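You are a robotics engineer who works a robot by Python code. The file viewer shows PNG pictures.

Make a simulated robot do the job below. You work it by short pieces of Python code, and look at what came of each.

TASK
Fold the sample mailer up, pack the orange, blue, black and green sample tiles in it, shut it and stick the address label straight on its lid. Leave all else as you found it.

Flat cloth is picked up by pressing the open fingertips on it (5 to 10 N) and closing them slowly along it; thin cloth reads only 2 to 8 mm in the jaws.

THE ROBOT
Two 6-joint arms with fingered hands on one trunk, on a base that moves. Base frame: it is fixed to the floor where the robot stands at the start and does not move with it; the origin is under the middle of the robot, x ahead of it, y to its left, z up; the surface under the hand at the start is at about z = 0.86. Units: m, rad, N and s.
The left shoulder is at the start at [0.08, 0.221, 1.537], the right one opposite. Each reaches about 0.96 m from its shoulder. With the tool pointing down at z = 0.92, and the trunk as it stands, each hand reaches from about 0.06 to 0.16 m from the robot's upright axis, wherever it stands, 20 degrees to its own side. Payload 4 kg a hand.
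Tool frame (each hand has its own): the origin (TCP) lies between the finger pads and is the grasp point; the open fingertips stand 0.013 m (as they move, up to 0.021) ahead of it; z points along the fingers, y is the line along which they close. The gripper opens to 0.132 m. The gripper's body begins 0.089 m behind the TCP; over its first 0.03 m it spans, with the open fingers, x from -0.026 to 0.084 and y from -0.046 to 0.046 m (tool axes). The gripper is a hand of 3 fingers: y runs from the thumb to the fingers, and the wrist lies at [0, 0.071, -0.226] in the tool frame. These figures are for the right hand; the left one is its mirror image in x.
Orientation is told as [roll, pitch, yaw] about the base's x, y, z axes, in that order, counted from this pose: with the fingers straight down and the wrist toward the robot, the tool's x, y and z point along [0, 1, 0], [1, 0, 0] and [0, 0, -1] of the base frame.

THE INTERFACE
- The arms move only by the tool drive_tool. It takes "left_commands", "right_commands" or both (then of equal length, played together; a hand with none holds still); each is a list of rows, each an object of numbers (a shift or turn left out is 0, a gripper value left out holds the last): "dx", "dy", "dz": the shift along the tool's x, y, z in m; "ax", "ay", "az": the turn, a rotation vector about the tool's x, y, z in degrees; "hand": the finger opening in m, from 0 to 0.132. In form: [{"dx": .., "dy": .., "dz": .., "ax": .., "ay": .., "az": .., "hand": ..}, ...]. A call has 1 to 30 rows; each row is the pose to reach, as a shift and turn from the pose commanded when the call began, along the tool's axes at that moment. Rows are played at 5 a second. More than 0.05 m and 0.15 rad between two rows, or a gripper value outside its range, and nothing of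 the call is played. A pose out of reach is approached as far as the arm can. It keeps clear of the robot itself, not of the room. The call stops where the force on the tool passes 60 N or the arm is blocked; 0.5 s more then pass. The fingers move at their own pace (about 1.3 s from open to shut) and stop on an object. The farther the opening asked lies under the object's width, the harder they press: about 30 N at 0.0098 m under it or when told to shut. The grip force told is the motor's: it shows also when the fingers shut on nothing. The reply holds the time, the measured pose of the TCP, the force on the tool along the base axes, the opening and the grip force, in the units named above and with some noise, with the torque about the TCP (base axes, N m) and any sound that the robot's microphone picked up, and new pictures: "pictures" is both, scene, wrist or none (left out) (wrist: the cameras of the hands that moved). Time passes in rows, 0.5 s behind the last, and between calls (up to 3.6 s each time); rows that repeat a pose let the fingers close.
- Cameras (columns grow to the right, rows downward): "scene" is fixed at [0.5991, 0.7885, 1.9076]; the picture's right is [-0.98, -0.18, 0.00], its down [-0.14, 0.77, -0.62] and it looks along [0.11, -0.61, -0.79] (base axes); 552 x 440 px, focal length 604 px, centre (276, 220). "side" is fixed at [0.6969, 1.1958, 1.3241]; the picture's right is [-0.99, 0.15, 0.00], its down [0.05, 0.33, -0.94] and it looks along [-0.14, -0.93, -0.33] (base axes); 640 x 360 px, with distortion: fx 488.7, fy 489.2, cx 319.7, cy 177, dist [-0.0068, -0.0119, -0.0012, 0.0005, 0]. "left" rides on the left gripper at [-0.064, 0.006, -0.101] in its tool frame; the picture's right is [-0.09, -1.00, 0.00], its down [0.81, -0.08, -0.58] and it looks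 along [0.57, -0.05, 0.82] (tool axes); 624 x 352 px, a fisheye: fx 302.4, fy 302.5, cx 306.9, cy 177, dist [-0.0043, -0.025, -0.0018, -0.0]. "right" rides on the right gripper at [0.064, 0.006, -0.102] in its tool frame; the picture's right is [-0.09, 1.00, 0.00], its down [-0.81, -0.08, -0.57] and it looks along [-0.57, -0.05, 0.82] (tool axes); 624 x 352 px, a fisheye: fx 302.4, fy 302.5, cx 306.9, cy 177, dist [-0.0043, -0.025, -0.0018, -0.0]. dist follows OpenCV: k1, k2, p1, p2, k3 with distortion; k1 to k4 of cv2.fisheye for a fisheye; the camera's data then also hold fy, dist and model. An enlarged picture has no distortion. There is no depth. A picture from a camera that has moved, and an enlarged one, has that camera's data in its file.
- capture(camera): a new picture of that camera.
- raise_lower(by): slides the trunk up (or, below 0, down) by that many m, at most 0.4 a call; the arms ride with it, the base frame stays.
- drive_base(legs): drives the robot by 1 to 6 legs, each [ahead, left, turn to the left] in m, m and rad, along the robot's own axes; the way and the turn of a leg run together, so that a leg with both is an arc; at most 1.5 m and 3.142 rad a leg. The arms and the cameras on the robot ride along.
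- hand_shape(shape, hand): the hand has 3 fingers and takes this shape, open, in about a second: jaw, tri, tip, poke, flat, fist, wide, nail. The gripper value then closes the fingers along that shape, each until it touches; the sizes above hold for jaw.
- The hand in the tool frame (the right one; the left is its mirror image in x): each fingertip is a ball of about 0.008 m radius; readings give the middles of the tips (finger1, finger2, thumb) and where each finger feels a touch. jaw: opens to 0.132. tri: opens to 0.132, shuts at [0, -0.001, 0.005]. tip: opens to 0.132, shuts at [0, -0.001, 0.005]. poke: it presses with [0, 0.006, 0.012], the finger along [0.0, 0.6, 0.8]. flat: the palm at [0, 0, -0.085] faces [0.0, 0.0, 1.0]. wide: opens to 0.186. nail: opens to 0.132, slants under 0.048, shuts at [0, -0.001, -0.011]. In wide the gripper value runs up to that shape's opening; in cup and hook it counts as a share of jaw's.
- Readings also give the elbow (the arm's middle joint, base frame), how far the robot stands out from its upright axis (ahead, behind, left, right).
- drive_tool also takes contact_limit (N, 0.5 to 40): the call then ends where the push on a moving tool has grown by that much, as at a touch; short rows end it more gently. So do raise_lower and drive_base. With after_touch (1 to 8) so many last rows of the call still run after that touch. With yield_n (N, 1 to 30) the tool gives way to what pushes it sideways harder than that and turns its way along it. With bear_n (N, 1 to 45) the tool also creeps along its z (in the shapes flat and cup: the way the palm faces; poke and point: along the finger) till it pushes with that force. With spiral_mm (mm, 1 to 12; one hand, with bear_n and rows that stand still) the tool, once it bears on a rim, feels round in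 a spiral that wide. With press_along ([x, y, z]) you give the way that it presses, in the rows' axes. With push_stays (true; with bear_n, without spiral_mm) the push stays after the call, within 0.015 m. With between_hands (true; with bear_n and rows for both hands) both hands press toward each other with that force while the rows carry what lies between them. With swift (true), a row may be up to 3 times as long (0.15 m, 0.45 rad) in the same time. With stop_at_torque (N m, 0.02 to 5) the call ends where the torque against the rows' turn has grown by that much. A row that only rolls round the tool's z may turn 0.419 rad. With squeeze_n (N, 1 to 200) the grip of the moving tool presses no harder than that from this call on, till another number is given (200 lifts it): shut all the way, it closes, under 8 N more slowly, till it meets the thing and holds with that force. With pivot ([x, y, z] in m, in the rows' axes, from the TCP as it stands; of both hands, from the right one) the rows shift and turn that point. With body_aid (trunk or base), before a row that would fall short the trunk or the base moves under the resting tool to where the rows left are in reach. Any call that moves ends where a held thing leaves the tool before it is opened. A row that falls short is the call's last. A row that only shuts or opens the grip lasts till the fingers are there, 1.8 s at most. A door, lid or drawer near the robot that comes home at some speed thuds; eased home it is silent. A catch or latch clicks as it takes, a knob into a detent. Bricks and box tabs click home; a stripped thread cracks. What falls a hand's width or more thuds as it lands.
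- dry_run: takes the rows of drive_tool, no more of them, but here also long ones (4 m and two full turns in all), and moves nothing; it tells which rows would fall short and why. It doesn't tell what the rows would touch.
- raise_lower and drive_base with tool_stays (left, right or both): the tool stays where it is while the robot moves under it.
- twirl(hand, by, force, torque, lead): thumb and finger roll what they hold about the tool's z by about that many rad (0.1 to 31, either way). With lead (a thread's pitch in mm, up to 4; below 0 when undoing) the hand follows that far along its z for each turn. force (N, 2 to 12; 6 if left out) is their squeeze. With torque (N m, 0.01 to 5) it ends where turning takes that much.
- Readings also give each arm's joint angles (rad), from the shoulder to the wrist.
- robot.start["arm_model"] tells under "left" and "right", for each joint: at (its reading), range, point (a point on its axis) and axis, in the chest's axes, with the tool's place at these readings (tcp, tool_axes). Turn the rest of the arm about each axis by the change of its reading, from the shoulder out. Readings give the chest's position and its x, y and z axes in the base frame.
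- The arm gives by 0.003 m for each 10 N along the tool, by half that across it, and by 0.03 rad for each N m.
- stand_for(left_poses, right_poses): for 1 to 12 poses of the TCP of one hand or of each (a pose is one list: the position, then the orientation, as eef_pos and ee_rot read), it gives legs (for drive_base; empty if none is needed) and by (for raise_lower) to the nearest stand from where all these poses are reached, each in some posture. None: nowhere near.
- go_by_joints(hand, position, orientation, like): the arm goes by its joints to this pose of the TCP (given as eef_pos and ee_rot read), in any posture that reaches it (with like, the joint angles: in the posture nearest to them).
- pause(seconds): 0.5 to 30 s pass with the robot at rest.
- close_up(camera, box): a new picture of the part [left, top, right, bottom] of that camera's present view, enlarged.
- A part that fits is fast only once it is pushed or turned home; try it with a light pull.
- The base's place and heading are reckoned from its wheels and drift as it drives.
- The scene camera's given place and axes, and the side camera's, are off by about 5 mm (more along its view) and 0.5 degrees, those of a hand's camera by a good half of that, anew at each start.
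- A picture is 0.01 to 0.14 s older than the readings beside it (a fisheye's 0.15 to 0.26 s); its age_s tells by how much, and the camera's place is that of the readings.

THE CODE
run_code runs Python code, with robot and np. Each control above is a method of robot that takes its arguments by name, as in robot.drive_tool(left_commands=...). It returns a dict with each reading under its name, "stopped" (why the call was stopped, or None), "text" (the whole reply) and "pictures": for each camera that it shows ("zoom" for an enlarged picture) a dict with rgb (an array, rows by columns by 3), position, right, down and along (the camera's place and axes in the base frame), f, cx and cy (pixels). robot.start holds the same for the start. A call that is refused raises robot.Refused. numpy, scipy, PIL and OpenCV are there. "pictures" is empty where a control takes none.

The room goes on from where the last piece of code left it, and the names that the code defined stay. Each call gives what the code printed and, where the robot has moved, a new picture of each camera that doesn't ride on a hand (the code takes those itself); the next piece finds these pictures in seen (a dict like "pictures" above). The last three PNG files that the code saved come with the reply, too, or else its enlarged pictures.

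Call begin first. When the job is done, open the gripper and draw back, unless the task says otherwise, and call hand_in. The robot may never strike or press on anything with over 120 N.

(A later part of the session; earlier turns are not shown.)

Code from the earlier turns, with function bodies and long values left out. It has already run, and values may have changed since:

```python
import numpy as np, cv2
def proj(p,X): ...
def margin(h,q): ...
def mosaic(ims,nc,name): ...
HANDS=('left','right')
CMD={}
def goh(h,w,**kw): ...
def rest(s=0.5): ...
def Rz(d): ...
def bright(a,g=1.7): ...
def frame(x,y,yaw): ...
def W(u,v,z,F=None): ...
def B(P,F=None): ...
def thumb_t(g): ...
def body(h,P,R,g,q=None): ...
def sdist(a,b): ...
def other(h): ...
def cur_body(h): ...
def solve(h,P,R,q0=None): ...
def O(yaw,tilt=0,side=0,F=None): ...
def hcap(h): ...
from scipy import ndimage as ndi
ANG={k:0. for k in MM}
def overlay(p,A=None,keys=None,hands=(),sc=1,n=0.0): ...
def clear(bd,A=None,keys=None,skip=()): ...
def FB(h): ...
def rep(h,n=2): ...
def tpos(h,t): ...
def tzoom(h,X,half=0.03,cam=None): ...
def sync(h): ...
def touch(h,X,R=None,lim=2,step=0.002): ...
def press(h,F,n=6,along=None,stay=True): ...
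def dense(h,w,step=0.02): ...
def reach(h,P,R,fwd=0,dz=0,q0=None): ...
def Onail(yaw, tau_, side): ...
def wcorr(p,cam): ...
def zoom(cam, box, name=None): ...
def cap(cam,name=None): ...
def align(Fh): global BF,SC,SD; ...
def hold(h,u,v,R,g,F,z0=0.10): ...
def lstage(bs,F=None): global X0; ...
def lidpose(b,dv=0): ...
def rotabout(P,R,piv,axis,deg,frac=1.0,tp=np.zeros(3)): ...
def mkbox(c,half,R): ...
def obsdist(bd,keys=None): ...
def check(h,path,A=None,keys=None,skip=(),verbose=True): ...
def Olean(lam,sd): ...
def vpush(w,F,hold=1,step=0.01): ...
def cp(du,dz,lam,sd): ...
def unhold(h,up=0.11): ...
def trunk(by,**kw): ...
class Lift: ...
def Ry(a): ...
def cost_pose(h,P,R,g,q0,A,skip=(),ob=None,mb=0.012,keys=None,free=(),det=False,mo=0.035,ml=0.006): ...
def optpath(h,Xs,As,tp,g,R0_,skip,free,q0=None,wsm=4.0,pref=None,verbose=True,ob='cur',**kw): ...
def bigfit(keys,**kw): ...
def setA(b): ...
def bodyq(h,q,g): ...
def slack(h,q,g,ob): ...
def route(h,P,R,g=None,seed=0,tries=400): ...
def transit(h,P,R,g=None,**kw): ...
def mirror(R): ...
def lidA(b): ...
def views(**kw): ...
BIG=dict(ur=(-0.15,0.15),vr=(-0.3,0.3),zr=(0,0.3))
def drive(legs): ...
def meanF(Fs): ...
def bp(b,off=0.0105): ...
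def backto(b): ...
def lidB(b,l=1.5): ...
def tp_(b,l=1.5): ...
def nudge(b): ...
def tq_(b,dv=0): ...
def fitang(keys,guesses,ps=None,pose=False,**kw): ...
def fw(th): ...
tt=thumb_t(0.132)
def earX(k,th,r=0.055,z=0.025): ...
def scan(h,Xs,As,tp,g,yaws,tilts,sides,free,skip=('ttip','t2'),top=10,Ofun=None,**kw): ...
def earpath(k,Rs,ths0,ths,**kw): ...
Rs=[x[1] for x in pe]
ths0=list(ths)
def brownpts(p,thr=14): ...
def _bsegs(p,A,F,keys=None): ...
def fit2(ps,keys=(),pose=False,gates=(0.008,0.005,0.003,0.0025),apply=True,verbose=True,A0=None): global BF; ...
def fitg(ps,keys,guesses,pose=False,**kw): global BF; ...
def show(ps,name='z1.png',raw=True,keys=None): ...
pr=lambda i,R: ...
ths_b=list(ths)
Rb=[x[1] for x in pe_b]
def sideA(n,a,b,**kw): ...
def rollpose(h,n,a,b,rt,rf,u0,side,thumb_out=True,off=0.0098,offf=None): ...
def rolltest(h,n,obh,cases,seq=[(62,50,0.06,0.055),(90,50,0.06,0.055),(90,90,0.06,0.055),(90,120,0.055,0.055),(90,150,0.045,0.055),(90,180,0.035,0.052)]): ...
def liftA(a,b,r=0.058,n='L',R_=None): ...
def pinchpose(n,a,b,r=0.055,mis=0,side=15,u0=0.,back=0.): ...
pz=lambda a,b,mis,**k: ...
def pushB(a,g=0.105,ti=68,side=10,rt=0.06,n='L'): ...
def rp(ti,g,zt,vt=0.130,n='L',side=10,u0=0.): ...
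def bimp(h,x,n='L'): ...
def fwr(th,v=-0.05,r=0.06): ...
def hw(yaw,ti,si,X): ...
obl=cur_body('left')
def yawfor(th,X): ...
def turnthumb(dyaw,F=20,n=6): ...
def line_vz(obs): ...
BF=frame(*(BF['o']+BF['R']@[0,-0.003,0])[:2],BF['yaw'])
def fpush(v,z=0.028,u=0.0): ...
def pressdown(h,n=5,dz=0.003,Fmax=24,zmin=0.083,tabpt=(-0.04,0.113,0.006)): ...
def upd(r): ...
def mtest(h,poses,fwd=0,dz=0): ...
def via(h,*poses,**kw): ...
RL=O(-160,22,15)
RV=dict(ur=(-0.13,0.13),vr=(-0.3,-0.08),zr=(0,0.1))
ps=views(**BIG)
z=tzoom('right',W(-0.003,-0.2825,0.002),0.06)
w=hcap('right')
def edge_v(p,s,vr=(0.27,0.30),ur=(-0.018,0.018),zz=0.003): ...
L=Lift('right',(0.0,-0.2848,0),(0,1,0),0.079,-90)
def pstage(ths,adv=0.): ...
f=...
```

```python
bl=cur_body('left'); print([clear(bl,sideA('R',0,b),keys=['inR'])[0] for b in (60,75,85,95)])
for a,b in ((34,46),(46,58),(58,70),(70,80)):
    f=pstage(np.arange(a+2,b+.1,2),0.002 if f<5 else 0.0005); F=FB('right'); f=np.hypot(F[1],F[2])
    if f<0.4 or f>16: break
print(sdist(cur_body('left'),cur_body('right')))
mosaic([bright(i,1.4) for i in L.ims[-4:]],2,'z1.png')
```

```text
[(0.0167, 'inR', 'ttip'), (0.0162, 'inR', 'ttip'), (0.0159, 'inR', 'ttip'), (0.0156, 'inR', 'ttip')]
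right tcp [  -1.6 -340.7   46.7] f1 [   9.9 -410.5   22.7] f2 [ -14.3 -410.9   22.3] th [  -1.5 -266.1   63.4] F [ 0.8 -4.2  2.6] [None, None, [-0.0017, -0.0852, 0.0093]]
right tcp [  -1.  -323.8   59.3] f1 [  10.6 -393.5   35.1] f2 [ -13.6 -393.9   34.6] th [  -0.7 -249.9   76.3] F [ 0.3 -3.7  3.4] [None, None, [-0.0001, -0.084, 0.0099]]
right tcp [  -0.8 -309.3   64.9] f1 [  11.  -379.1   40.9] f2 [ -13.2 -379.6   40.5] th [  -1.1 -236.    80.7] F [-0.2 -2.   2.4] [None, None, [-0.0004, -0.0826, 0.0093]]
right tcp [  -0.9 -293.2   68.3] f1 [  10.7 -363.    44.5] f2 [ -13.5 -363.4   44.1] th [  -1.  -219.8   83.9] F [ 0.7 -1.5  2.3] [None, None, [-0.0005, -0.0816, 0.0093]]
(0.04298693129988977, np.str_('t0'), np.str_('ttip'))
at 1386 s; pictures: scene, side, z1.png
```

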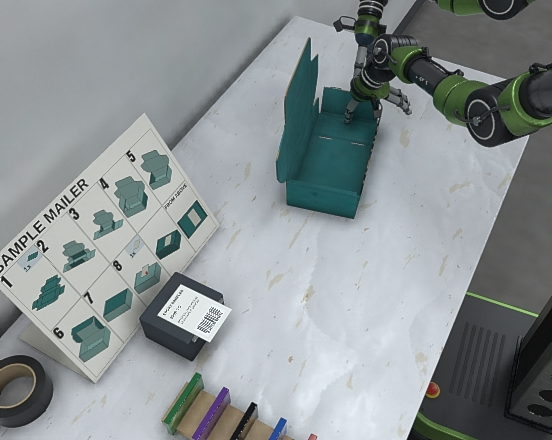

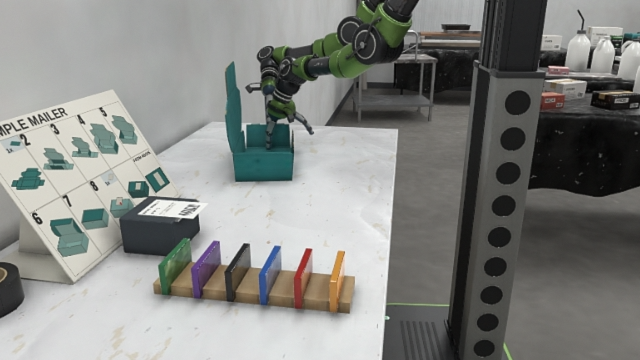

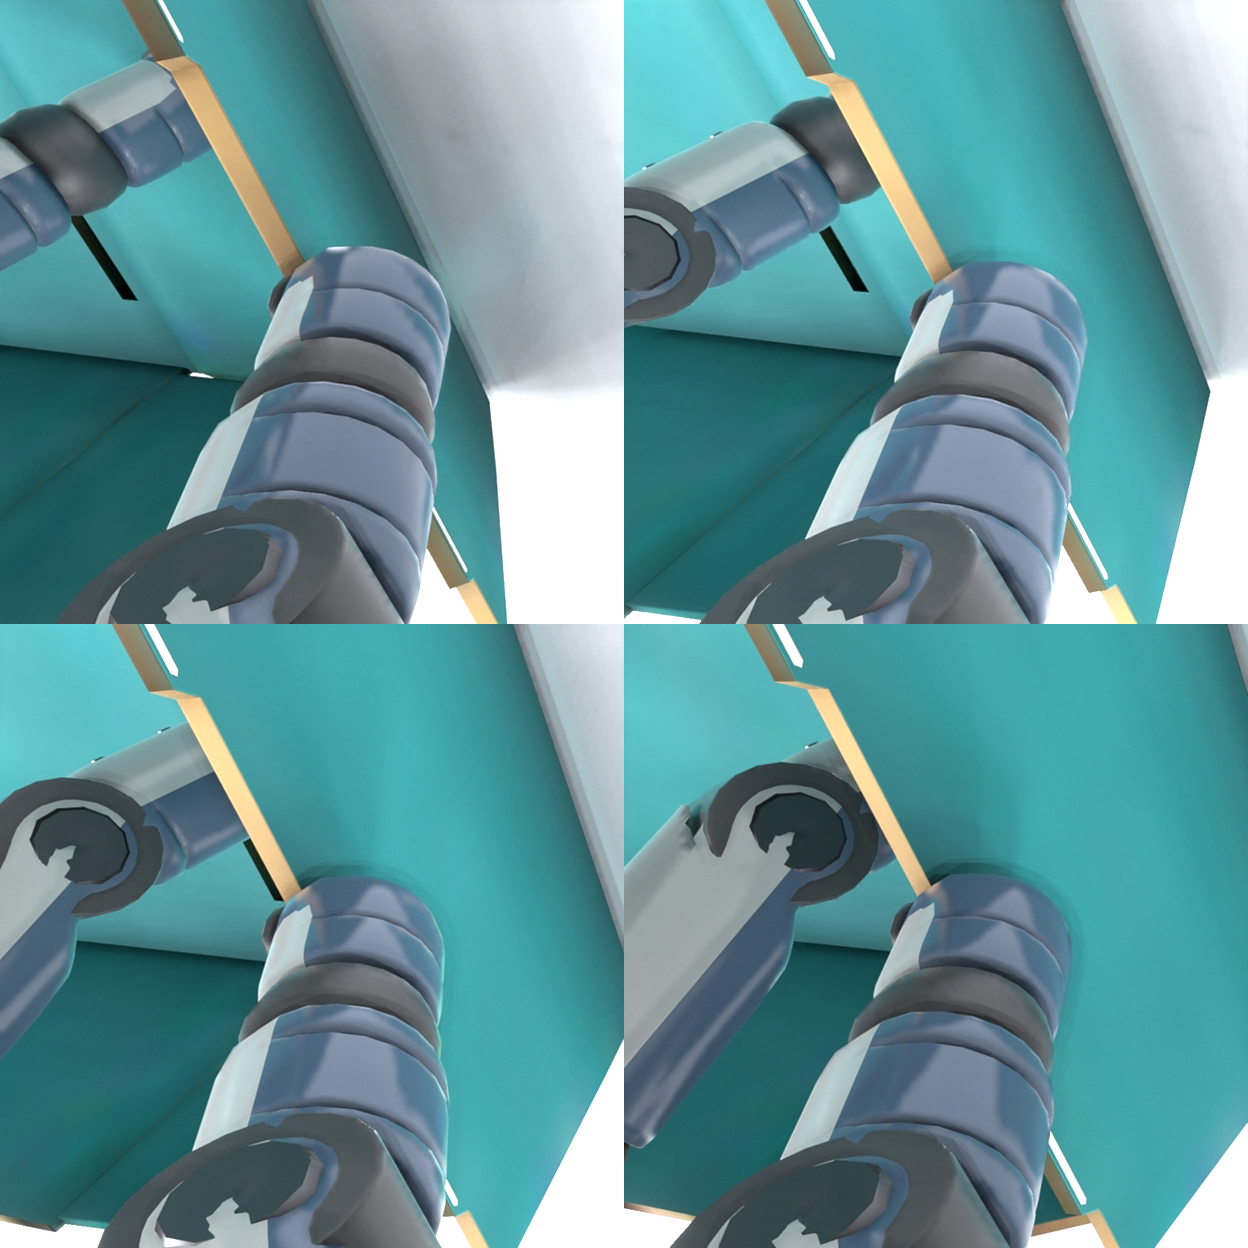

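```python
goh('right',[L.pose(np.array([0,v,z]),-15) for v,z in ((-0.24,0.081),(-0.262,0.07),(-0.285,0.062),(-0.30,0.075))],step=0.008,hold=1); rep('right',1)
unhold('left',0.11); rest()
w=hcap('right'); ps=views(**BIG)+views(**RV); ANG.update(sideA('R',0,50)); 
fitg(ps+[w],['inR','front','back'],[(20,88.5,88.5),(27,88.5,88.5),(34,88.5,88.5)],pose=True); show([ps[0],ps[1],w],raw=False)
RL=O(90,18,-15); PL=W(-0.01,0.06,0.011)-RL@tt; ql=solve('left',PL,RL); obl=body('left',PL,RL,0.132,ql); print(np.round(ql,1),clear(obl,skip=('ttip','t2'))[:2])
for k,RR,tt0 in(('feR',Rs,ths0),('beR',Rb,ths_b)):
    q=None
    for x,R_ in zip(tt0,RR):
        R_=mirror(R_); P=earX(k,x)-R_@tt; q=solve('right',P,R_,q)
        if q is None: print(k,x,None); continue
        bd=body('right',P,R_,0.132,q); print(k,x,'m %.2f'%margin('right',q),np.round(q,1),clear(bd,dict(ANG,**{'feR':95,k:max(0,x)}),skip=('ttip','t2'))[0],'%.3f'%sdist(bd,obl)[0])
```

```text
Traceback (most recent call last):
  File "code164", line 1, in <module>
    goh('right',[L.pose(np.array([0,v,z]),-15) for v,z in ((-0.24,0.081),(-0.262,0.07),(-0.285,0.062),(-0.30,0.075))],step=0.008,hold=1); rep('right',1)
    ~~~^^^^^^^^^^^^^^^^^^^^^^^^^^^^^^^^^^^^^^^^^^^^^^^^^^^^^^^^^^^^^^^^^^^^^^^^^^^^^^^^^^^^^^^^^^^^^^^^^^^^^^^^^^^^^^^^^^^^^^^^^^^^^^^^^
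RuntimeError: right path not reachable: err 0.0049, last q [ 0.49  0.89  0.    0.14  0.73 -1.67  0.78]
at 1386 s; pictures: none, as the robot has not moved
```

```python
goh('right',[L.pose(np.array([0,v,z]),ta) for v,z,ta in ((-0.24,0.081,-13),(-0.262,0.07,-8),(-0.285,0.064,0),(-0.295,0.08,8))],step=0.008,hold=1); rep('right',1)
unhold('left',0.11); rest()
w=hcap('right'); ps=views(**BIG)+views(**RV); ANG.update(sideA('R',0,50)); 
fitg(ps+[w],['inR','front','back'],[(20,88.5,88.5),(27,88.5,88.5),(34,88.5,88.5)],pose=True); show([ps[0],ps[1],w],raw=False)
RL=O(90,18,-15); PL=W(-0.01,0.06,0.011)-RL@tt; ql=solve('left',PL,RL); obl=body('left',PL,RL,0.132,ql); print(np.round(ql,1),clear(obl,skip=('ttip','t2'))[:2])
for k,RR,tt0 in(('feR',Rs,ths0),('beR',Rb,ths_b)):
    q=None
    for x,R_ in zip(tt0,RR):
        R_=mirror(R_); P=earX(k,x)-R_@tt; q=solve('right',P,R_,q)
        if q is None: print(k,x,None); continue
        bd=body('right',P,R_,0.132,q); print(k,x,'m %.2f'%margin('right',q),np.round(q,1),clear(bd,dict(ANG,**{'feR':95,k:max(0,x)}),skip=('ttip','t2'))[0],'%.3f'%sdist(bd,obl)[0])
```

```text
right tcp [  -1.7 -368.3   96.8] f1 [  10.2 -441.8  102.5] f2 [ -14.  -442.4  102.3] th [  -2.  -294.7   82.2] F [ 0.3 -0.1  0.2] 
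fit: shift [ 1.4 -0.2] dyaw -0.86 {'inR': 19.9, 'front': 86.3, 'back': 88.1} scores [2313, 1189, 1121]
[-0.3  0.   0.   1.6  0.3 -1.2  1.9] [(0.029, 'floor', 't1'), (0.0331, 'spL', 'f0')]
feR -14 m 0.42 [-0.1 -0.3  0.   1.9 -0.  -1.  -2.6] (0.0166, 'feR', 't1') 0.210
feR 0 m 0.40 [-0.1 -0.3  0.   1.9 -0.  -0.9 -2.6] (0.0048, 'feR', 't1') 0.213
feR 20 m 0.43 [-0.  -0.2  0.   1.8 -0.  -1.1 -2.6] (0.005, 'feR', 't1') 0.197
feR 40 m 0.45 [-0.  -0.1  0.   1.8  0.1 -1.1 -2.5] (0.007, 'feR', 't1') 0.176
feR 60 m 0.51 [-0.1 -0.1  0.   1.7  0.1 -1.2 -2.5] (0.0093, 'feR', 't1') 0.155
feR 80 m 0.63 [-0.1 -0.   0.   1.7 -0.  -1.3 -2.4] (0.009, 'feR', 't1') 0.125
feR 100 m 0.66 [-0.2  0.1  0.   1.6 -0.1 -1.3 -2.3] (0.0091, 'feR', 't1') 0.097
feR 115 m 0.59 [-0.2  0.1  0.   1.6 -0.1 -1.4 -2.2] (0.0102, 'feR', 't1') 0.078
feR 130 m 0.52 [-0.2  0.1  0.   1.5 -0.1 -1.5 -2.1] (0.0111, 'feR', 't1') 0.060
beR -13 None
beR 0 m 0.03 [ 0.1  0.8  0.   0.4  0.4 -1.2 -3. ] (0.0096, 'beR', 't1') 0.182
beR 20 m 0.18 [ 0.1  0.5  0.   1.   0.3 -1.3 -2.8] (0.0107, 'beR', 't1') 0.167
beR 40 m 0.29 [ 0.1  0.3  0.   1.2  0.3 -1.3 -2.7] (0.0114, 'beR', 't1') 0.150
beR 60 m 0.37 [ 0.   0.3  0.   1.3  0.3 -1.3 -2.6] (0.0138, 'beR', 't1') 0.135
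beR 80 m 0.48 [-0.   0.2  0.   1.4  0.2 -1.3 -2.5] (0.0131, 'front', 'ftip') 0.115
beR 100 m 0.58 [-0.1  0.1  0.   1.4  0.2 -1.3 -2.4] (0.014, 'front', 'ftip') 0.093
beR 115 m 0.68 [-0.1  0.1  0.   1.5  0.1 -1.2 -2.3] (0.0107, 'front', 'ftip') 0.073
beR 130 m 0.78 [-0.2  0.1  0.   1.5  0.1 -1.2 -2.2] (0.0055, 'front', 'ftip') 0.055
at 1394 s; pictures: scene, side, z1.png
```

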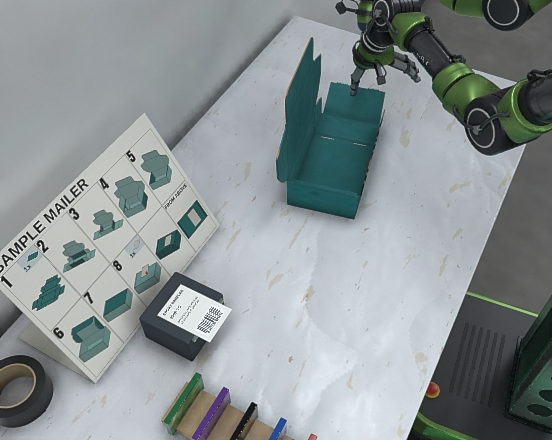

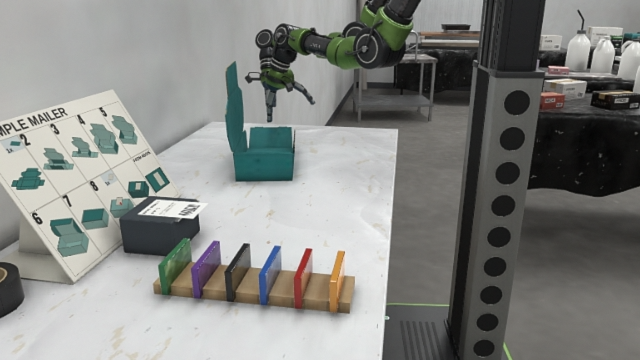

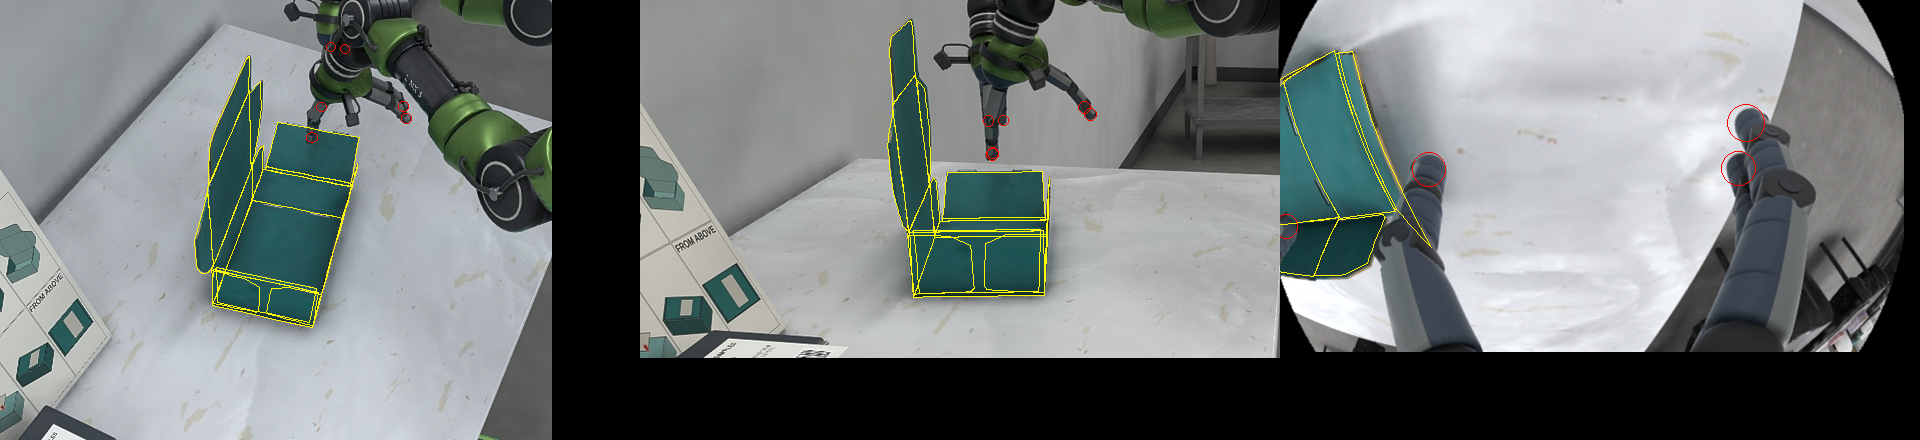

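```python
A_=dict(ANG,feR=95)
Xs=[earX('beR',x) for x in ths_b]; As=[dict(A_,beR=max(0,x)) for x in ths_b]
pr=lambda i,R:O(np.interp(i,[1,8],[136,130]),np.interp(i,[1,3,8],[44,36,33]),-20)
pR=optpath('right',Xs,As,tt,0.132,pr(0,0),('ttip','t2'),('beR',),pref=pr,wsm=15,mb=0.008,q0=solve('right',Xs[1]-pr(1,0)@tt,pr(1,0)),ob=None)
bods=[]
for R_,X in ((pR[-1][1],Xs[-1]),(mirror(Rs[-1]),earX('feR',132))):
    q=solve('right',X-R_@tt,R_); bods.append(body('right',X-R_@tt,R_,0.132,q))
out=[]
for g_ in (0.132,0.1):
 for v in (0.05,0.07):
  for y in (180,-165,-150):
    for ti in (18,28):
        for si in (10,20,30):
            R_=O(y,ti,si); P=W(-0.0,v,0.011)-R_@thumb_t(g_); q=solve('left',P,R_)
            if q is None: continue
            bd=body('left',P,R_,g_,q); c=clear(bd,skip=('ttip','t2'))[0]; sd=min(sdist(bd,b)[0] for b in bods)
            out.append((round(min(c[0]/0.012,sd/0.035,margin('left',q)/0.25),2),g_,v,y,ti,si,c,round(sd,3),round(margin('left',q),2)))
for o in sorted(out,reverse=True)[:8]: print(o)
```

```text
0 [ 0.1   -0.17   0.024] turn 0 z [-0.33  0.66 -0.68] (0.0, 0.34, (0.0008, 'dustR', 'f0', 0.0088), np.float64(0.016), (0.187, 'wall', 'wrist'), 9)
1 [ 0.088 -0.174  0.025] turn 6 z [-0.42  0.63 -0.65] (0.0, 0.29, (-0.0007, 'beR', 't1', 0.0073), np.float64(0.017), (0.1727, 'wall', 'wrist'), 9)
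2 [ 0.069 -0.174  0.025] turn 9 z [-0.28  0.64 -0.71] (0.0, 0.4, (0.0002, 'beR', 't1', 0.0082), np.float64(0.017), (0.2315, 'wall', 'wrist'), 9)
3 [ 0.05  -0.167  0.026] turn 5 z [-0.21  0.61 -0.76] (0.0, 0.47, (0.0022, 'beR', 't1', 0.0102), np.float64(0.018), (0.2639, 'wall', 'palm'), 9)
4 [ 0.035 -0.155  0.026] turn 1 z [-0.2   0.62 -0.76] (0.0, 0.52, (0.0025, 'beR', 'ttip', 0.001), np.float64(0.018), (0.2825, 'wall', 'palm'), 9)
5 [ 0.025 -0.138  0.027] turn 1 z [-0.18  0.61 -0.77] (0.0, 0.58, (0.0025, 'beR', 'ttip', 0.001), np.float64(0.019), (0.2979, 'wall', 'palm'), 9)
6 [ 0.022 -0.119  0.027] turn 1 z [-0.17  0.61 -0.77] (0.0, 0.64, (0.0025, 'beR', 'ttip', 0.001), np.float64(0.019), (0.3071, 'wall', 'palm'), 9)
7 [ 0.024 -0.105  0.027] turn 1 z [-0.16  0.61 -0.78] (0.0, 0.7, (0.0025, 'beR', 'ttip', 0.001), np.float64(0.019), (0.3103, 'wall', 'palm'), 9)
8 [ 0.029 -0.091  0.027] turn 1 z [-0.13  0.61 -0.78] (0.0, 0.76, (0.0025, 'beR', 'ttip', 0.001), np.float64(0.019), (0.3102, 'wall', 'palm'), 9)
(1.19, 0.132, 0.07, 180, 18, 10, (0.0198, 'inL', 't0'), 0.048, 0.3)
(0.9, 0.132, 0.07, 180, 28, 10, (0.0198, 'inL', 't0'), 0.048, 0.23)
(0.89, 0.132, 0.05, 180, 18, 20, (0.0202, 'front', 'f0'), 0.043, 0.22)
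(0.89, 0.1, 0.07, 180, 18, 10, (0.0107, 'front', 'f1'), 0.049, 0.28)
(0.85, 0.1, 0.05, 180, 18, 10, (0.0107, 'front', 'f1'), 0.03, 0.33)
(0.82, 0.132, 0.05, -165, 18, 30, (0.0125, 'inL', 't0'), 0.029, 0.46)
(0.81, 0.132, 0.05, 180, 28, 10, (0.0283, 'front', 'f1'), 0.029, 0.27)
(0.81, 0.132, 0.05, 180, 18, 10, (0.0256, 'front', 'f0'), 0.028, 0.35)
at 1394 s; pictures: none, as the robot has not moved
```

```python
def thumbhold(h,u,v,R_,F=24,g=0.132):
    P=W(u,v,0.011)-R_@thumb_t(g); transit(h,P+[0,0,0.085],R_,g); goh(h,[(P+[0,0,0.01],)],step=0.015,hold=1); rest()
    ok=touch(h,P-[0,0,0.008],step=0.002); assert ok; press(h,F,n=8); rep(h,1); sync(other(h))
thumbhold('left',0.0,0.068,O(-178,18,11))
RsR=[mirror(R_) for R_ in Rs]; x0=earpath('feR',RsR,ths0,[-14])[0]
via('right',(W(-0.08,-0.33,0.13),O(-40,35,25),0.132),(W(-0.14,-0.27,0.14),O(60,40,-15),0.132),x0); rest()
w=hcap('right'); ps=views(**BIG)+views(**RV); fit2(ps+[w],['front','back'],pose=True)
goh('right',earpath('feR',RsR,ths0,[-7,0,10,20,30,40]),step=0.008,hold=1,contact_limit=6); rep('right',1)
goh('right',earpath('feR',RsR,ths0,[50,60,70,80,90,100,110,120,127,131]),step=0.008,hold=2,contact_limit=6); rep('right',1)
goh('right',earpath('feR',RsR,ths0,[120,108,98,88,78,65]),step=0.008,hold=1)
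P0=CMD['right'][0]; goh('right',[(P0+[0,0,0.09],)]); rest()
ANG['feR']=94; ps=views(**RV)+views(**BIG); w=hcap('right'); fitg(ps+[w],['front','feR'],[(87,88),(87,95),(87,102)]); show([ps[0],ps[1],w],raw=False)
```

```text
left tcp [-68.6  69.2  33.6] f1 [-141.4   82.2   45.6] f2 [-140.8   58.5   49.8] th [ 8.7 66.8 10.9] F [-7.8  1.1 21.3] [None, None, [-0.0053, -0.0893, 0.0073]]
fit: shift [4.5 0.5] dyaw 0.62 {'front': 87.2, 'back': 89.9} score 1248/3546
right tcp [-111.6 -134.8   52.9] f1 [-179.  -106.1   67.2] f2 [-165.9  -87.1   74.4] th [ -49.2 -169.3   26.4] F [-1.2 -0.6 -0.4] [None, None, [-0.0049, -0.0852, 0.0097]]
right tcp [-73.3 -46.5  70.4] f1 [-126.8   -6.7  104. ] f2 [-108.9    9.3  106.5] th [-30.4 -90.9  27.7] F [ 0.7 -1.5 -0.7] [None, None, [0.0006, -0.0677, 0.0085]]
fit: shift [0. 0.] dyaw 0.00 {'front': 87.2, 'feR': 92.6} scores [1054, 1054, 1034]
at 1430 s; pictures: scene, side, z1.png
```

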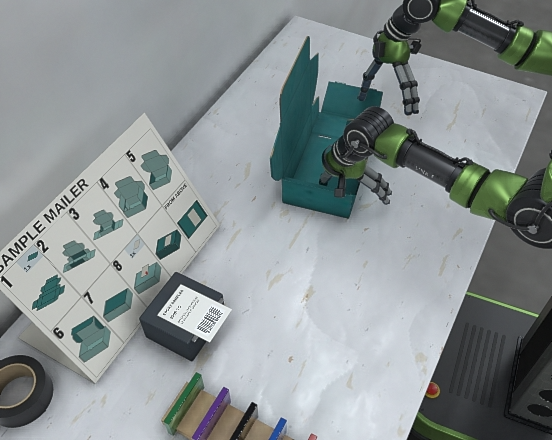

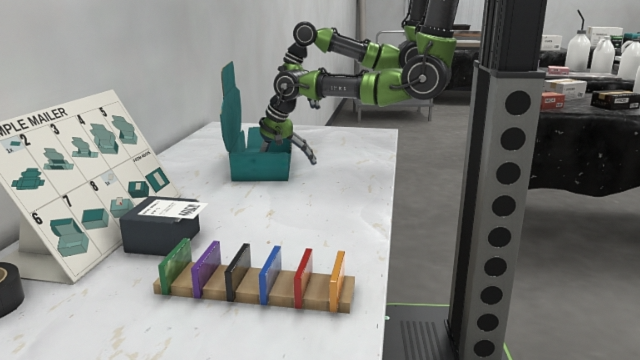

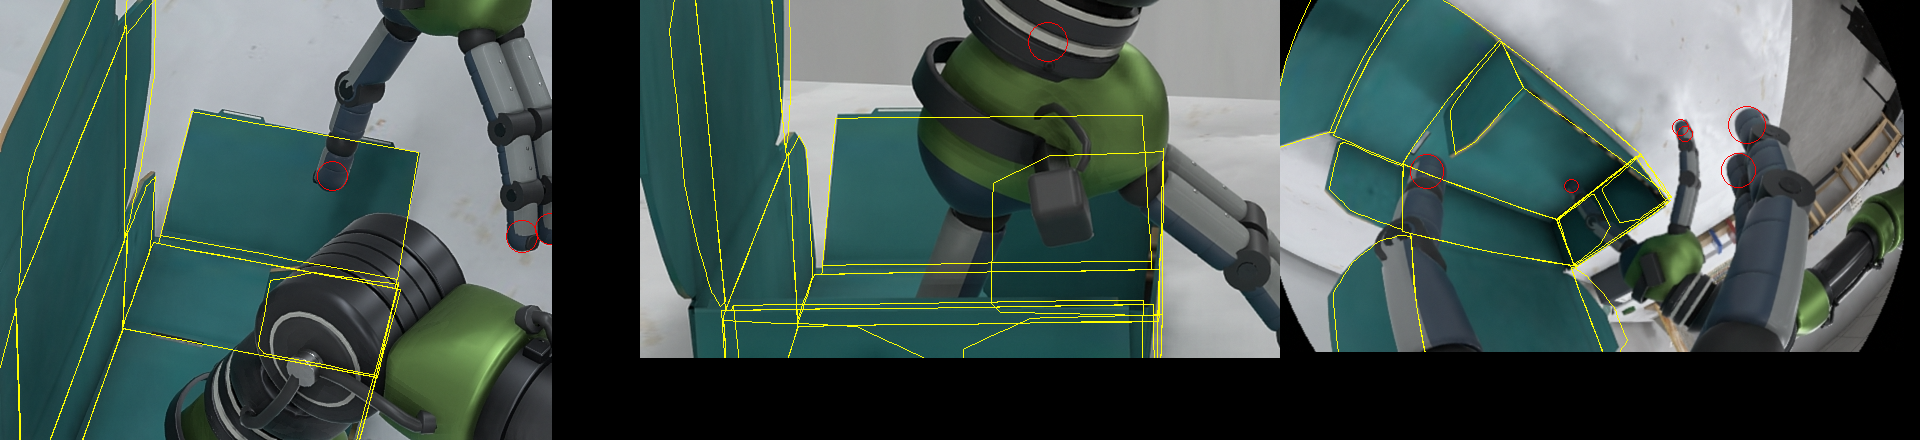

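```python
ps=views(**BIG); w=hcap('right'); wl=hcap('left')
for it in range(2): fit2(ps+[w,wl],['front','back','lid','inR'],pose=True,gates=(0.016,0.012,0.008,0.005,0.003,0.0025))
mosaic([overlay(p,hands=HANDS) for p in ps+[w,wl]],2,'z1.png'); rep('left',1); print(BF['o'],BF['yaw'],clear(cur_body('left'))[:3])
```

```text
fit: shift [-2.1 -0.3] dyaw -1.72 {'front': 90.8, 'back': 81.5, 'lid': 4.9, 'inR': 26.3} score 1444/2778
fit: shift [-0.2 -0.1] dyaw -0.06 {'front': 91.0, 'back': 81.4, 'lid': 5.0, 'inR': 26.8} score 1452/2778
left tcp [-64.5  68.5  32.4] f1 [-137.8   80.1   42.3] f2 [-136.9   56.4   46.7] th [ 7.5 67.6 11.2] F [ 5.7  0.6 24.6] [None, None, [-0.0049, -0.0838, 0.0086]]
[ 0.6462 -0.1899  0.    ] -7.22999913580065 [(-0.0065, 'floor', 'ttip'), (0.0184, 'inL', 't0'), (0.0197, 'spL', 't0')]
at 1431 s; pictures: scene, side, z1.png
```

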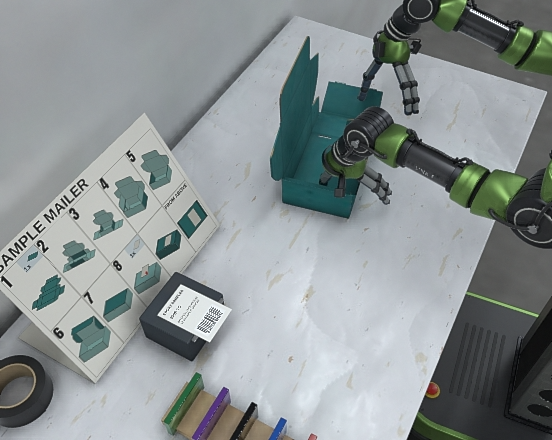

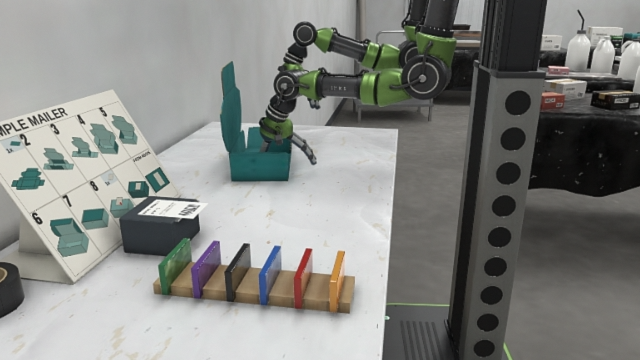

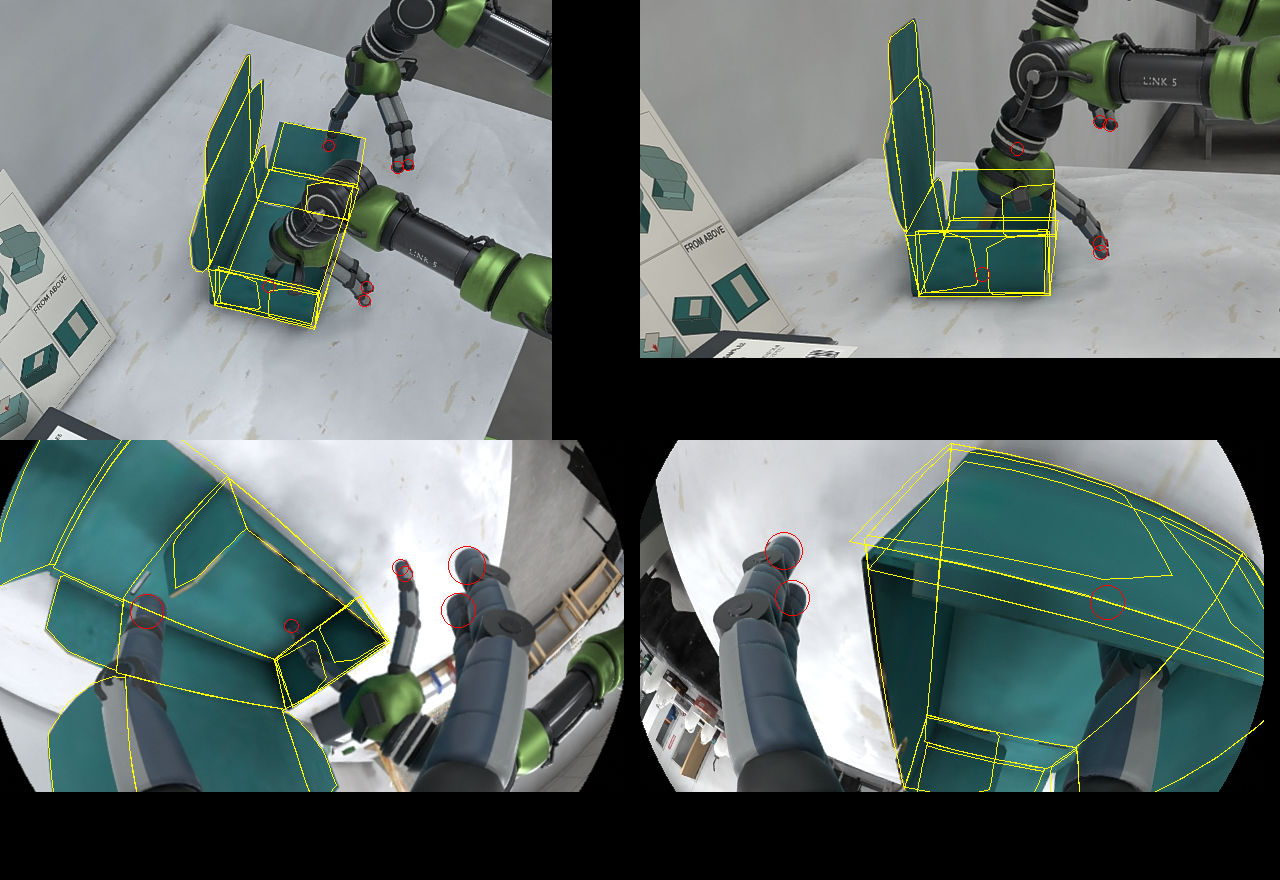

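```python
def refit(ps,keys=(),du=(-0.007,0,0.007),dv=(0,),dy=(-2,0,2)):
    global BF
    F0=BF; rs=[]
    for a in du:
        for b in dv:
            for c in dy:
                BF=frame(*(F0['o']+F0['R']@[a,b,0])[:2],F0['yaw']+c); rs.append(fit2(ps,[],pose=True,gates=(0.006,0.004,0.0025),apply=False,verbose=False))
    BF=max(rs,key=lambda r:r[2])[1]; A,F,sc=fit2(ps,list(keys),pose=True,gates=(0.004,0.003,0.002),verbose=False)
    print('refit: shift',np.round((F['o']-F0['o'])@F0['R']*1000,1)[:2],'dyaw %.2f'%(F['yaw']-F0['yaw']),{k:round(float(A[k]),1) for k in keys},int(sc),sorted(int(r[2]) for r in rs)[::-1][:5])
ANG.update(front=88,back=88.3,lid=-1.5,inR=20)
refit(ps+[w,wl],['front','back','lid','inR','feR'],du=(0,0.005,0.01))
mosaic([overlay(p,hands=HANDS) for p in ps+[w,wl]],2,'z1.png'); print(BF['o'],BF['yaw'])
```

```text
refit: shift [ 9.4 -0.2] dyaw -0.17 {'front': 87.2, 'back': 88.2, 'lid': -1.6, 'inR': 20.4, 'feR': 91.6} 1403 [1331, 1323, 1272, 1181, 1143]
[ 0.6554 -0.1912  0.    ] -7.39569871542601
at 1431 s; pictures: z1.png
```

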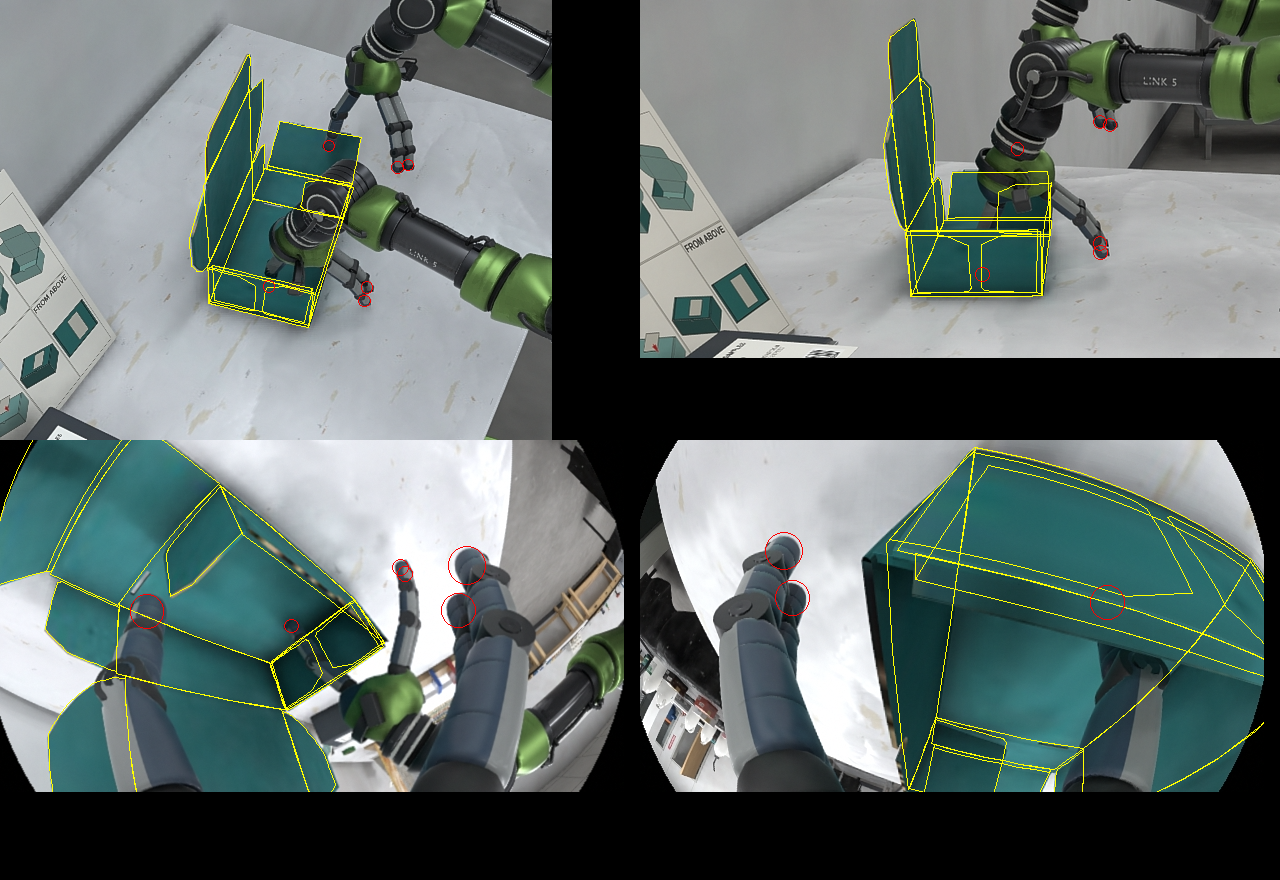

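```python
fitg([wl,w]+ps,['front','feR'],[(82,92),(84,92),(87,92)])
RbR=[Rz(-1.3)@x[1] for x in pR]; x0=earpath('beR',RbR,ths_b,[-13])[0]
print(solve('right',x0[0],x0[1]))
transit('right',*x0); rest(); rep('right',1)
goh('right',earpath('beR',RbR,ths_b,[-6,0,10,20,30,40]),step=0.008,hold=1,contact_limit=6); rep('right',1)
pp=earpath('beR',RbR,ths_b,[50,60,70,80,90,100,110,120,128,133]); check('right',pp[-2:],dict(ANG,beR=133),skip=('ttip',))
goh('right',pp,step=0.008,hold=2,contact_limit=6); rep('right',1)
goh('right',earpath('beR',RbR,ths_b,[120,108,98,88,78]),step=0.008,hold=1)
P0=CMD['right'][0]; goh('right',[(P0+BF['R']@[-0.02,-0.02,0.02],),(P0+BF['R']@[-0.04,-0.07,0.11],)]); rest()
ANG['beR']=94; ps=views(**RV)+views(**BIG); w=hcap('right'); fitg(ps+[w],['front','feR','back','beR'],[(84,92,88,88),(84,92,88,95),(84,92,88,102)],pose=True); show([ps[0],ps[1],w],raw=False)
```

```text
fit: shift [0. 0.] dyaw 0.00 {'front': 84.1, 'feR': 90.3} scores [1699, 1699, 1699]
[ 0.0753  0.6415  0.      0.6658  0.3437 -1.1893 -2.6576]
right tcp [  50.4 -147.    74.3] f1 [  -8.9 -127.7  115.4] f2 [   6.4 -111.   123.8] th [  99.9 -169.3   22.4] F [ 0.1  0.  -0.1] 
right tcp [  -0.7 -139.1   70.4] f1 [ -61.9 -112.2  103.8] f2 [-46.2 -95.9 112.2] th [  51.5 -169.3   25.7] F [ 0.4 -0.3 -0.7] [None, None, [0.0004, -0.0679, 0.009]]
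right ik err 0.0000 margin 0.77 | other arm 0.064 ftip palm | box (0.0036, 'beR', 't2') | obs (0.3012, 'wall', 'palm') | low 0.018
right tcp [-19.7 -54.1  68.4] f1 [-78.8 -20.3  99. ] f2 [-61.8  -5.3 107.4] th [ 30.6 -90.6  26.2] F [-0.7 -1.1 -0.3] [None, None, [-0.0076, -0.078, 0.0077]]
fit: shift [-1.3 -0.8] dyaw 0.08 {'front': 84.2, 'feR': 90.0, 'back': 87.9, 'beR': 91.1} scores [2604, 2604, 2605]
at 1450 s; pictures: scene, side, z1.png
```

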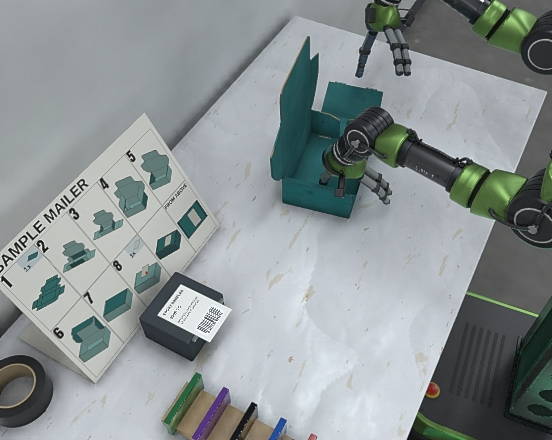

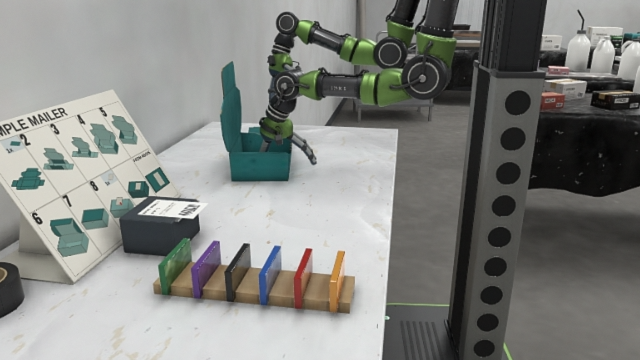

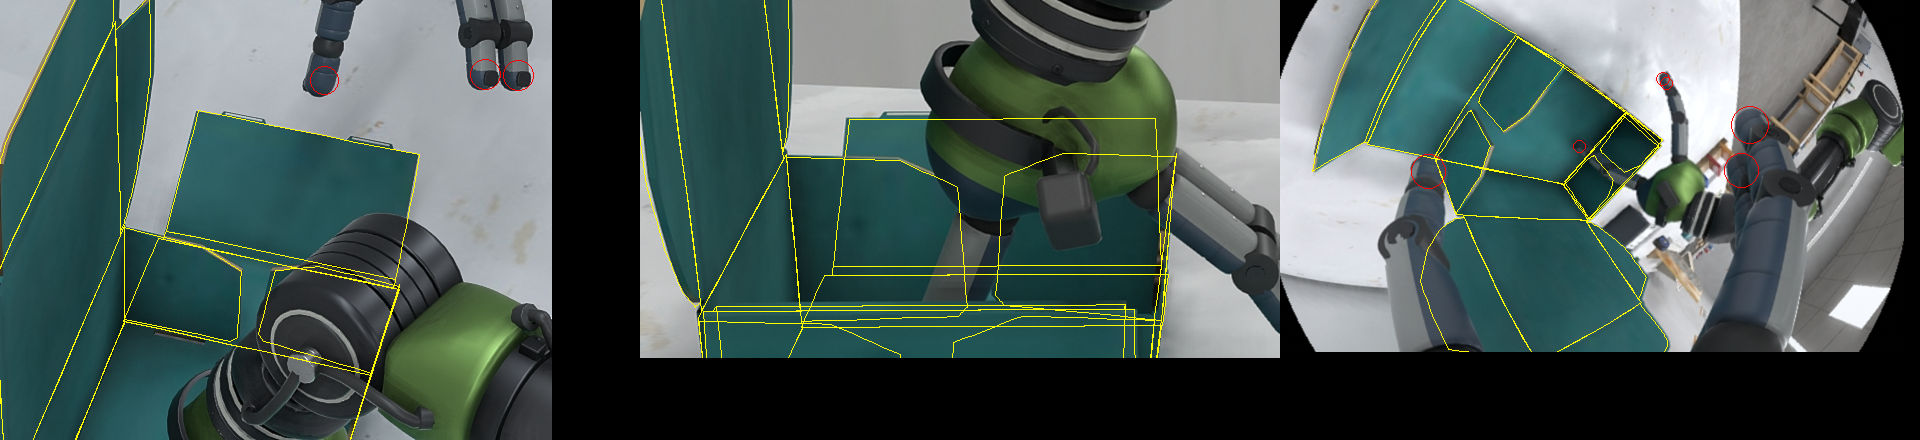

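```python
RFr=O(160,-10,-8)
check('right',[fwr(90,v=-0.075)],dict(ANG,front=90),skip=('ttip',))
transit('right',*fwr(72,v=-0.075)); rest()
for th in (84,88,90,92):
    r=goh('right',[fwr(th,v=-0.075)],step=0.003,hold=2,contact_limit=5); print(th,end=' '); P,T,F=rep('right',2)
    if r['stopped'] or (F@BF['R'])[0]<-3: break
ps=views(**BIG); wl=hcap('left'); fitg(ps+[wl],['front'],[87,90])
goh('right',[fwr(70,v=-0.075)],step=0.006,hold=2); rest(2)
ps=views(**BIG); wl=hcap('left'); w=hcap('right'); fitg(ps+[wl,w],['front','feR','back'],[(85,90,88),(88,90,88),(90,90,88)],pose=True); show([ps[0],wl,w],raw=False)
```

```text
right ik err 0.0000 margin 0.72 | other arm 0.079 ftip ftip | box (0.0028, 'front', 't2') | obs (0.4075, 'board', 'ttip') | low 0.025
84 right tcp [-162.5  -48.3   51. ] f1 [-232.9  -32.4   31.9] f2 [-225.2   -9.6   35. ] th [-93.1 -75.4  60.2] F [-0.4 -0.3 -0.2] [None, None, [-0.0055, -0.0835, 0.0101]]
88 right tcp [-158.   -48.9   50.7] f1 [-228.5  -32.9   31.8] f2 [-220.7  -10.2   34.9] th [-88.5 -76.   59.8] F [-1.7  0.2 -0.6] [None, None, [-0.0048, -0.0841, 0.0102]]
90 right tcp [-156.5  -49.1   53.2] f1 [-226.9  -33.1   34.4] f2 [-219.2  -10.3   37.4] th [-87.  -76.3  62.2] F [-3.2  0.   0.2] [None, None, [-0.0054, -0.0838, 0.0102]]
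fit: shift [0. 0.] dyaw 0.00 {'front': 90.8} scores [1058, 1180]
fit: shift [-0.6  0.3] dyaw 0.18 {'front': 91.4, 'feR': 89.2, 'back': 87.9} scores [1570, 1787, 1787]
at 1472 s; pictures: scene, side, z1.png
```

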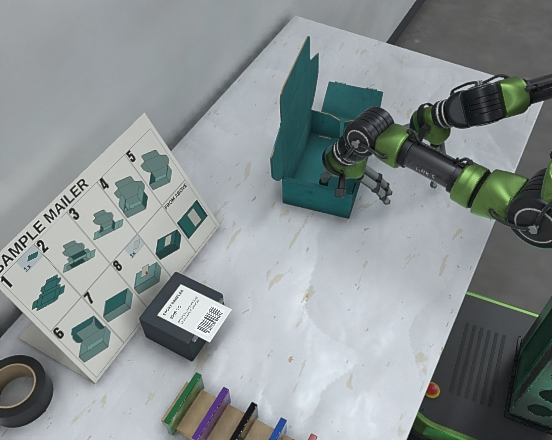

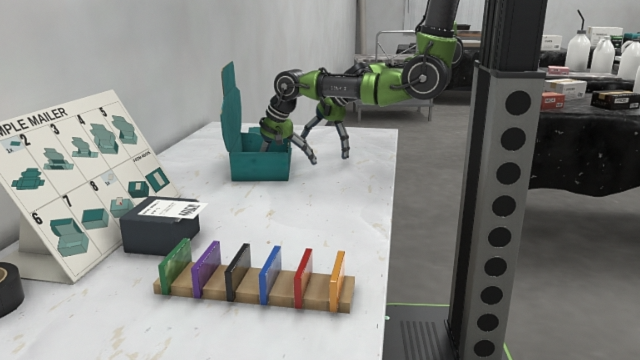

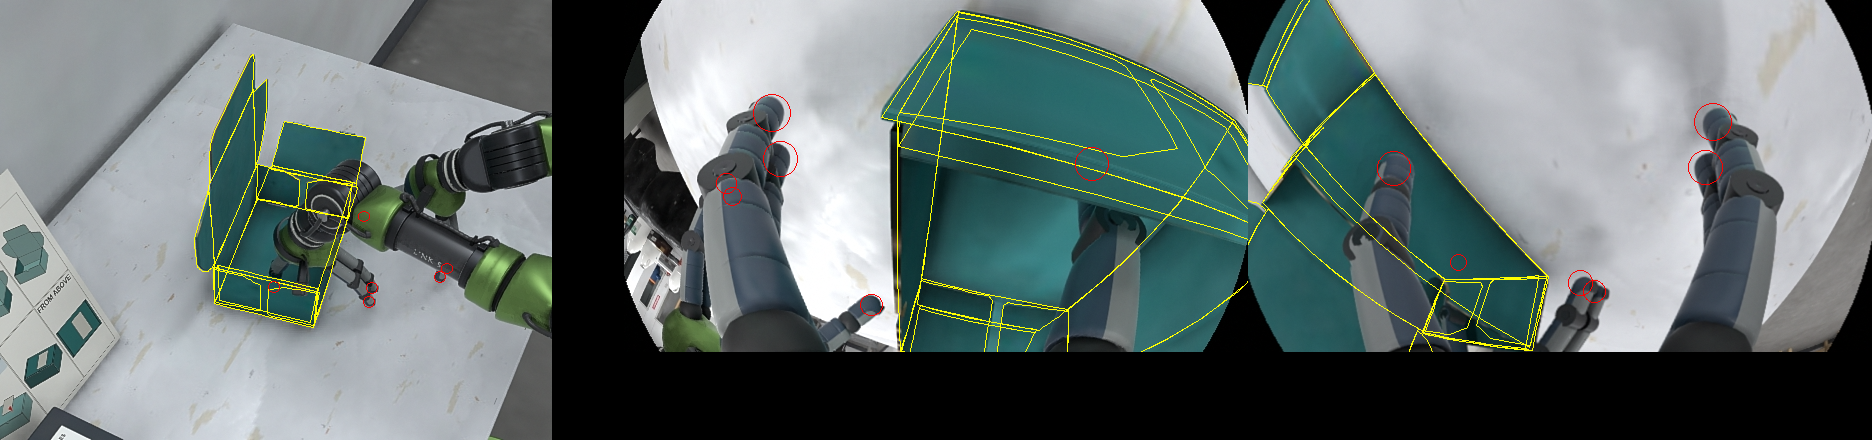

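```python
fit2(views(**RV)+[w],['inR']); b0=ANG['spR']+ANG['inR']; print(b0)
pzR=lambda a,b,mis,**k: pinchpose('R',a,b,mis=mis,side=15,**k)[0]
PSR=[(5,b0,0),(10,b0+1,0),(20,b0+2,2),(30,b0+3,5),(40,b0+3,8),(50,b0+3,11),(60,b0+3,14),(70,b0+3,18)]
P,R_=pzR(0,b0,0,back=0.05); transit('right',P,R_,0.05)
check('right',[pzR(*PSR[-1])+(0.003,)],sideA('R',70,b0),skip=('ttip','ftip'))
goh('right',[pzR(0,b0,0)],step=0.012,hold=1,contact_limit=5); rep('right',1)
goh('right',[(None,None,0.0)],hold=7,squeeze_n=10); rep('right',1)
goh('right',[pzR(*x) for x in PSR[:4]],step=0.006,hold=2,contact_limit=12); rep('right',1)
RV=dict(ur=(-0.13,0.13),vr=(-0.27,-0.05),zr=(0,0.16))
ps=views(**RV); w=hcap('right'); ANG.update(sideA('R',30,b0+3)); fit2(ps+[w],['sideR','inR']); show(ps+[w],raw=False)
```

```text
fit: shift [0. 0.] dyaw 0.00 {'inR': 22.4} score 1941/2540
47.35950852297384
right ik err 0.0000 margin 0.24 | other arm 0.018 wrist wrist | box (0.0024, 'inR', 't2') | obs (0.3281, 'wall', 'ftip') | low 0.116
right tcp [  -1.4 -246.5   47.1] f1 [ -12.  -217.8   63.7] f2 [  11.4 -220.3   68.5] th [  -0.4 -268.9   21.3] F [-0.2 -0.1 -0.4] 
right tcp [  -1.3 -246.4   47.1] f1 [ -11.4 -235.    46.1] f2 [  11.2 -238.9   51.1] th [   0.3 -249.2   38.7] F [0.4 0.3 0.1] [[0.0121, 0.0015, 0.0046], [-0.0106, 0.002, 0.0044], [-0.0002, -0.0013, 0.0041]]
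right tcp [  -1.  -203.1  104.7] f1 [ -11.  -193.5   98.4] f2 [  11.6 -194.6  104.6] th [   0.6 -209.6   98.7] F [ 0.8  0.1 -2.1] [[0.0108, 0.0022, 0.0044], [-0.0124, 0.0015, 0.0058], [0.0012, -0.002, 0.0048]]
fit: shift [0. 0.] dyaw 0.00 {'sideR': 32.8, 'inR': 20.6} score 2016/3190
at 1488 s; pictures: scene, side, z1.png
```

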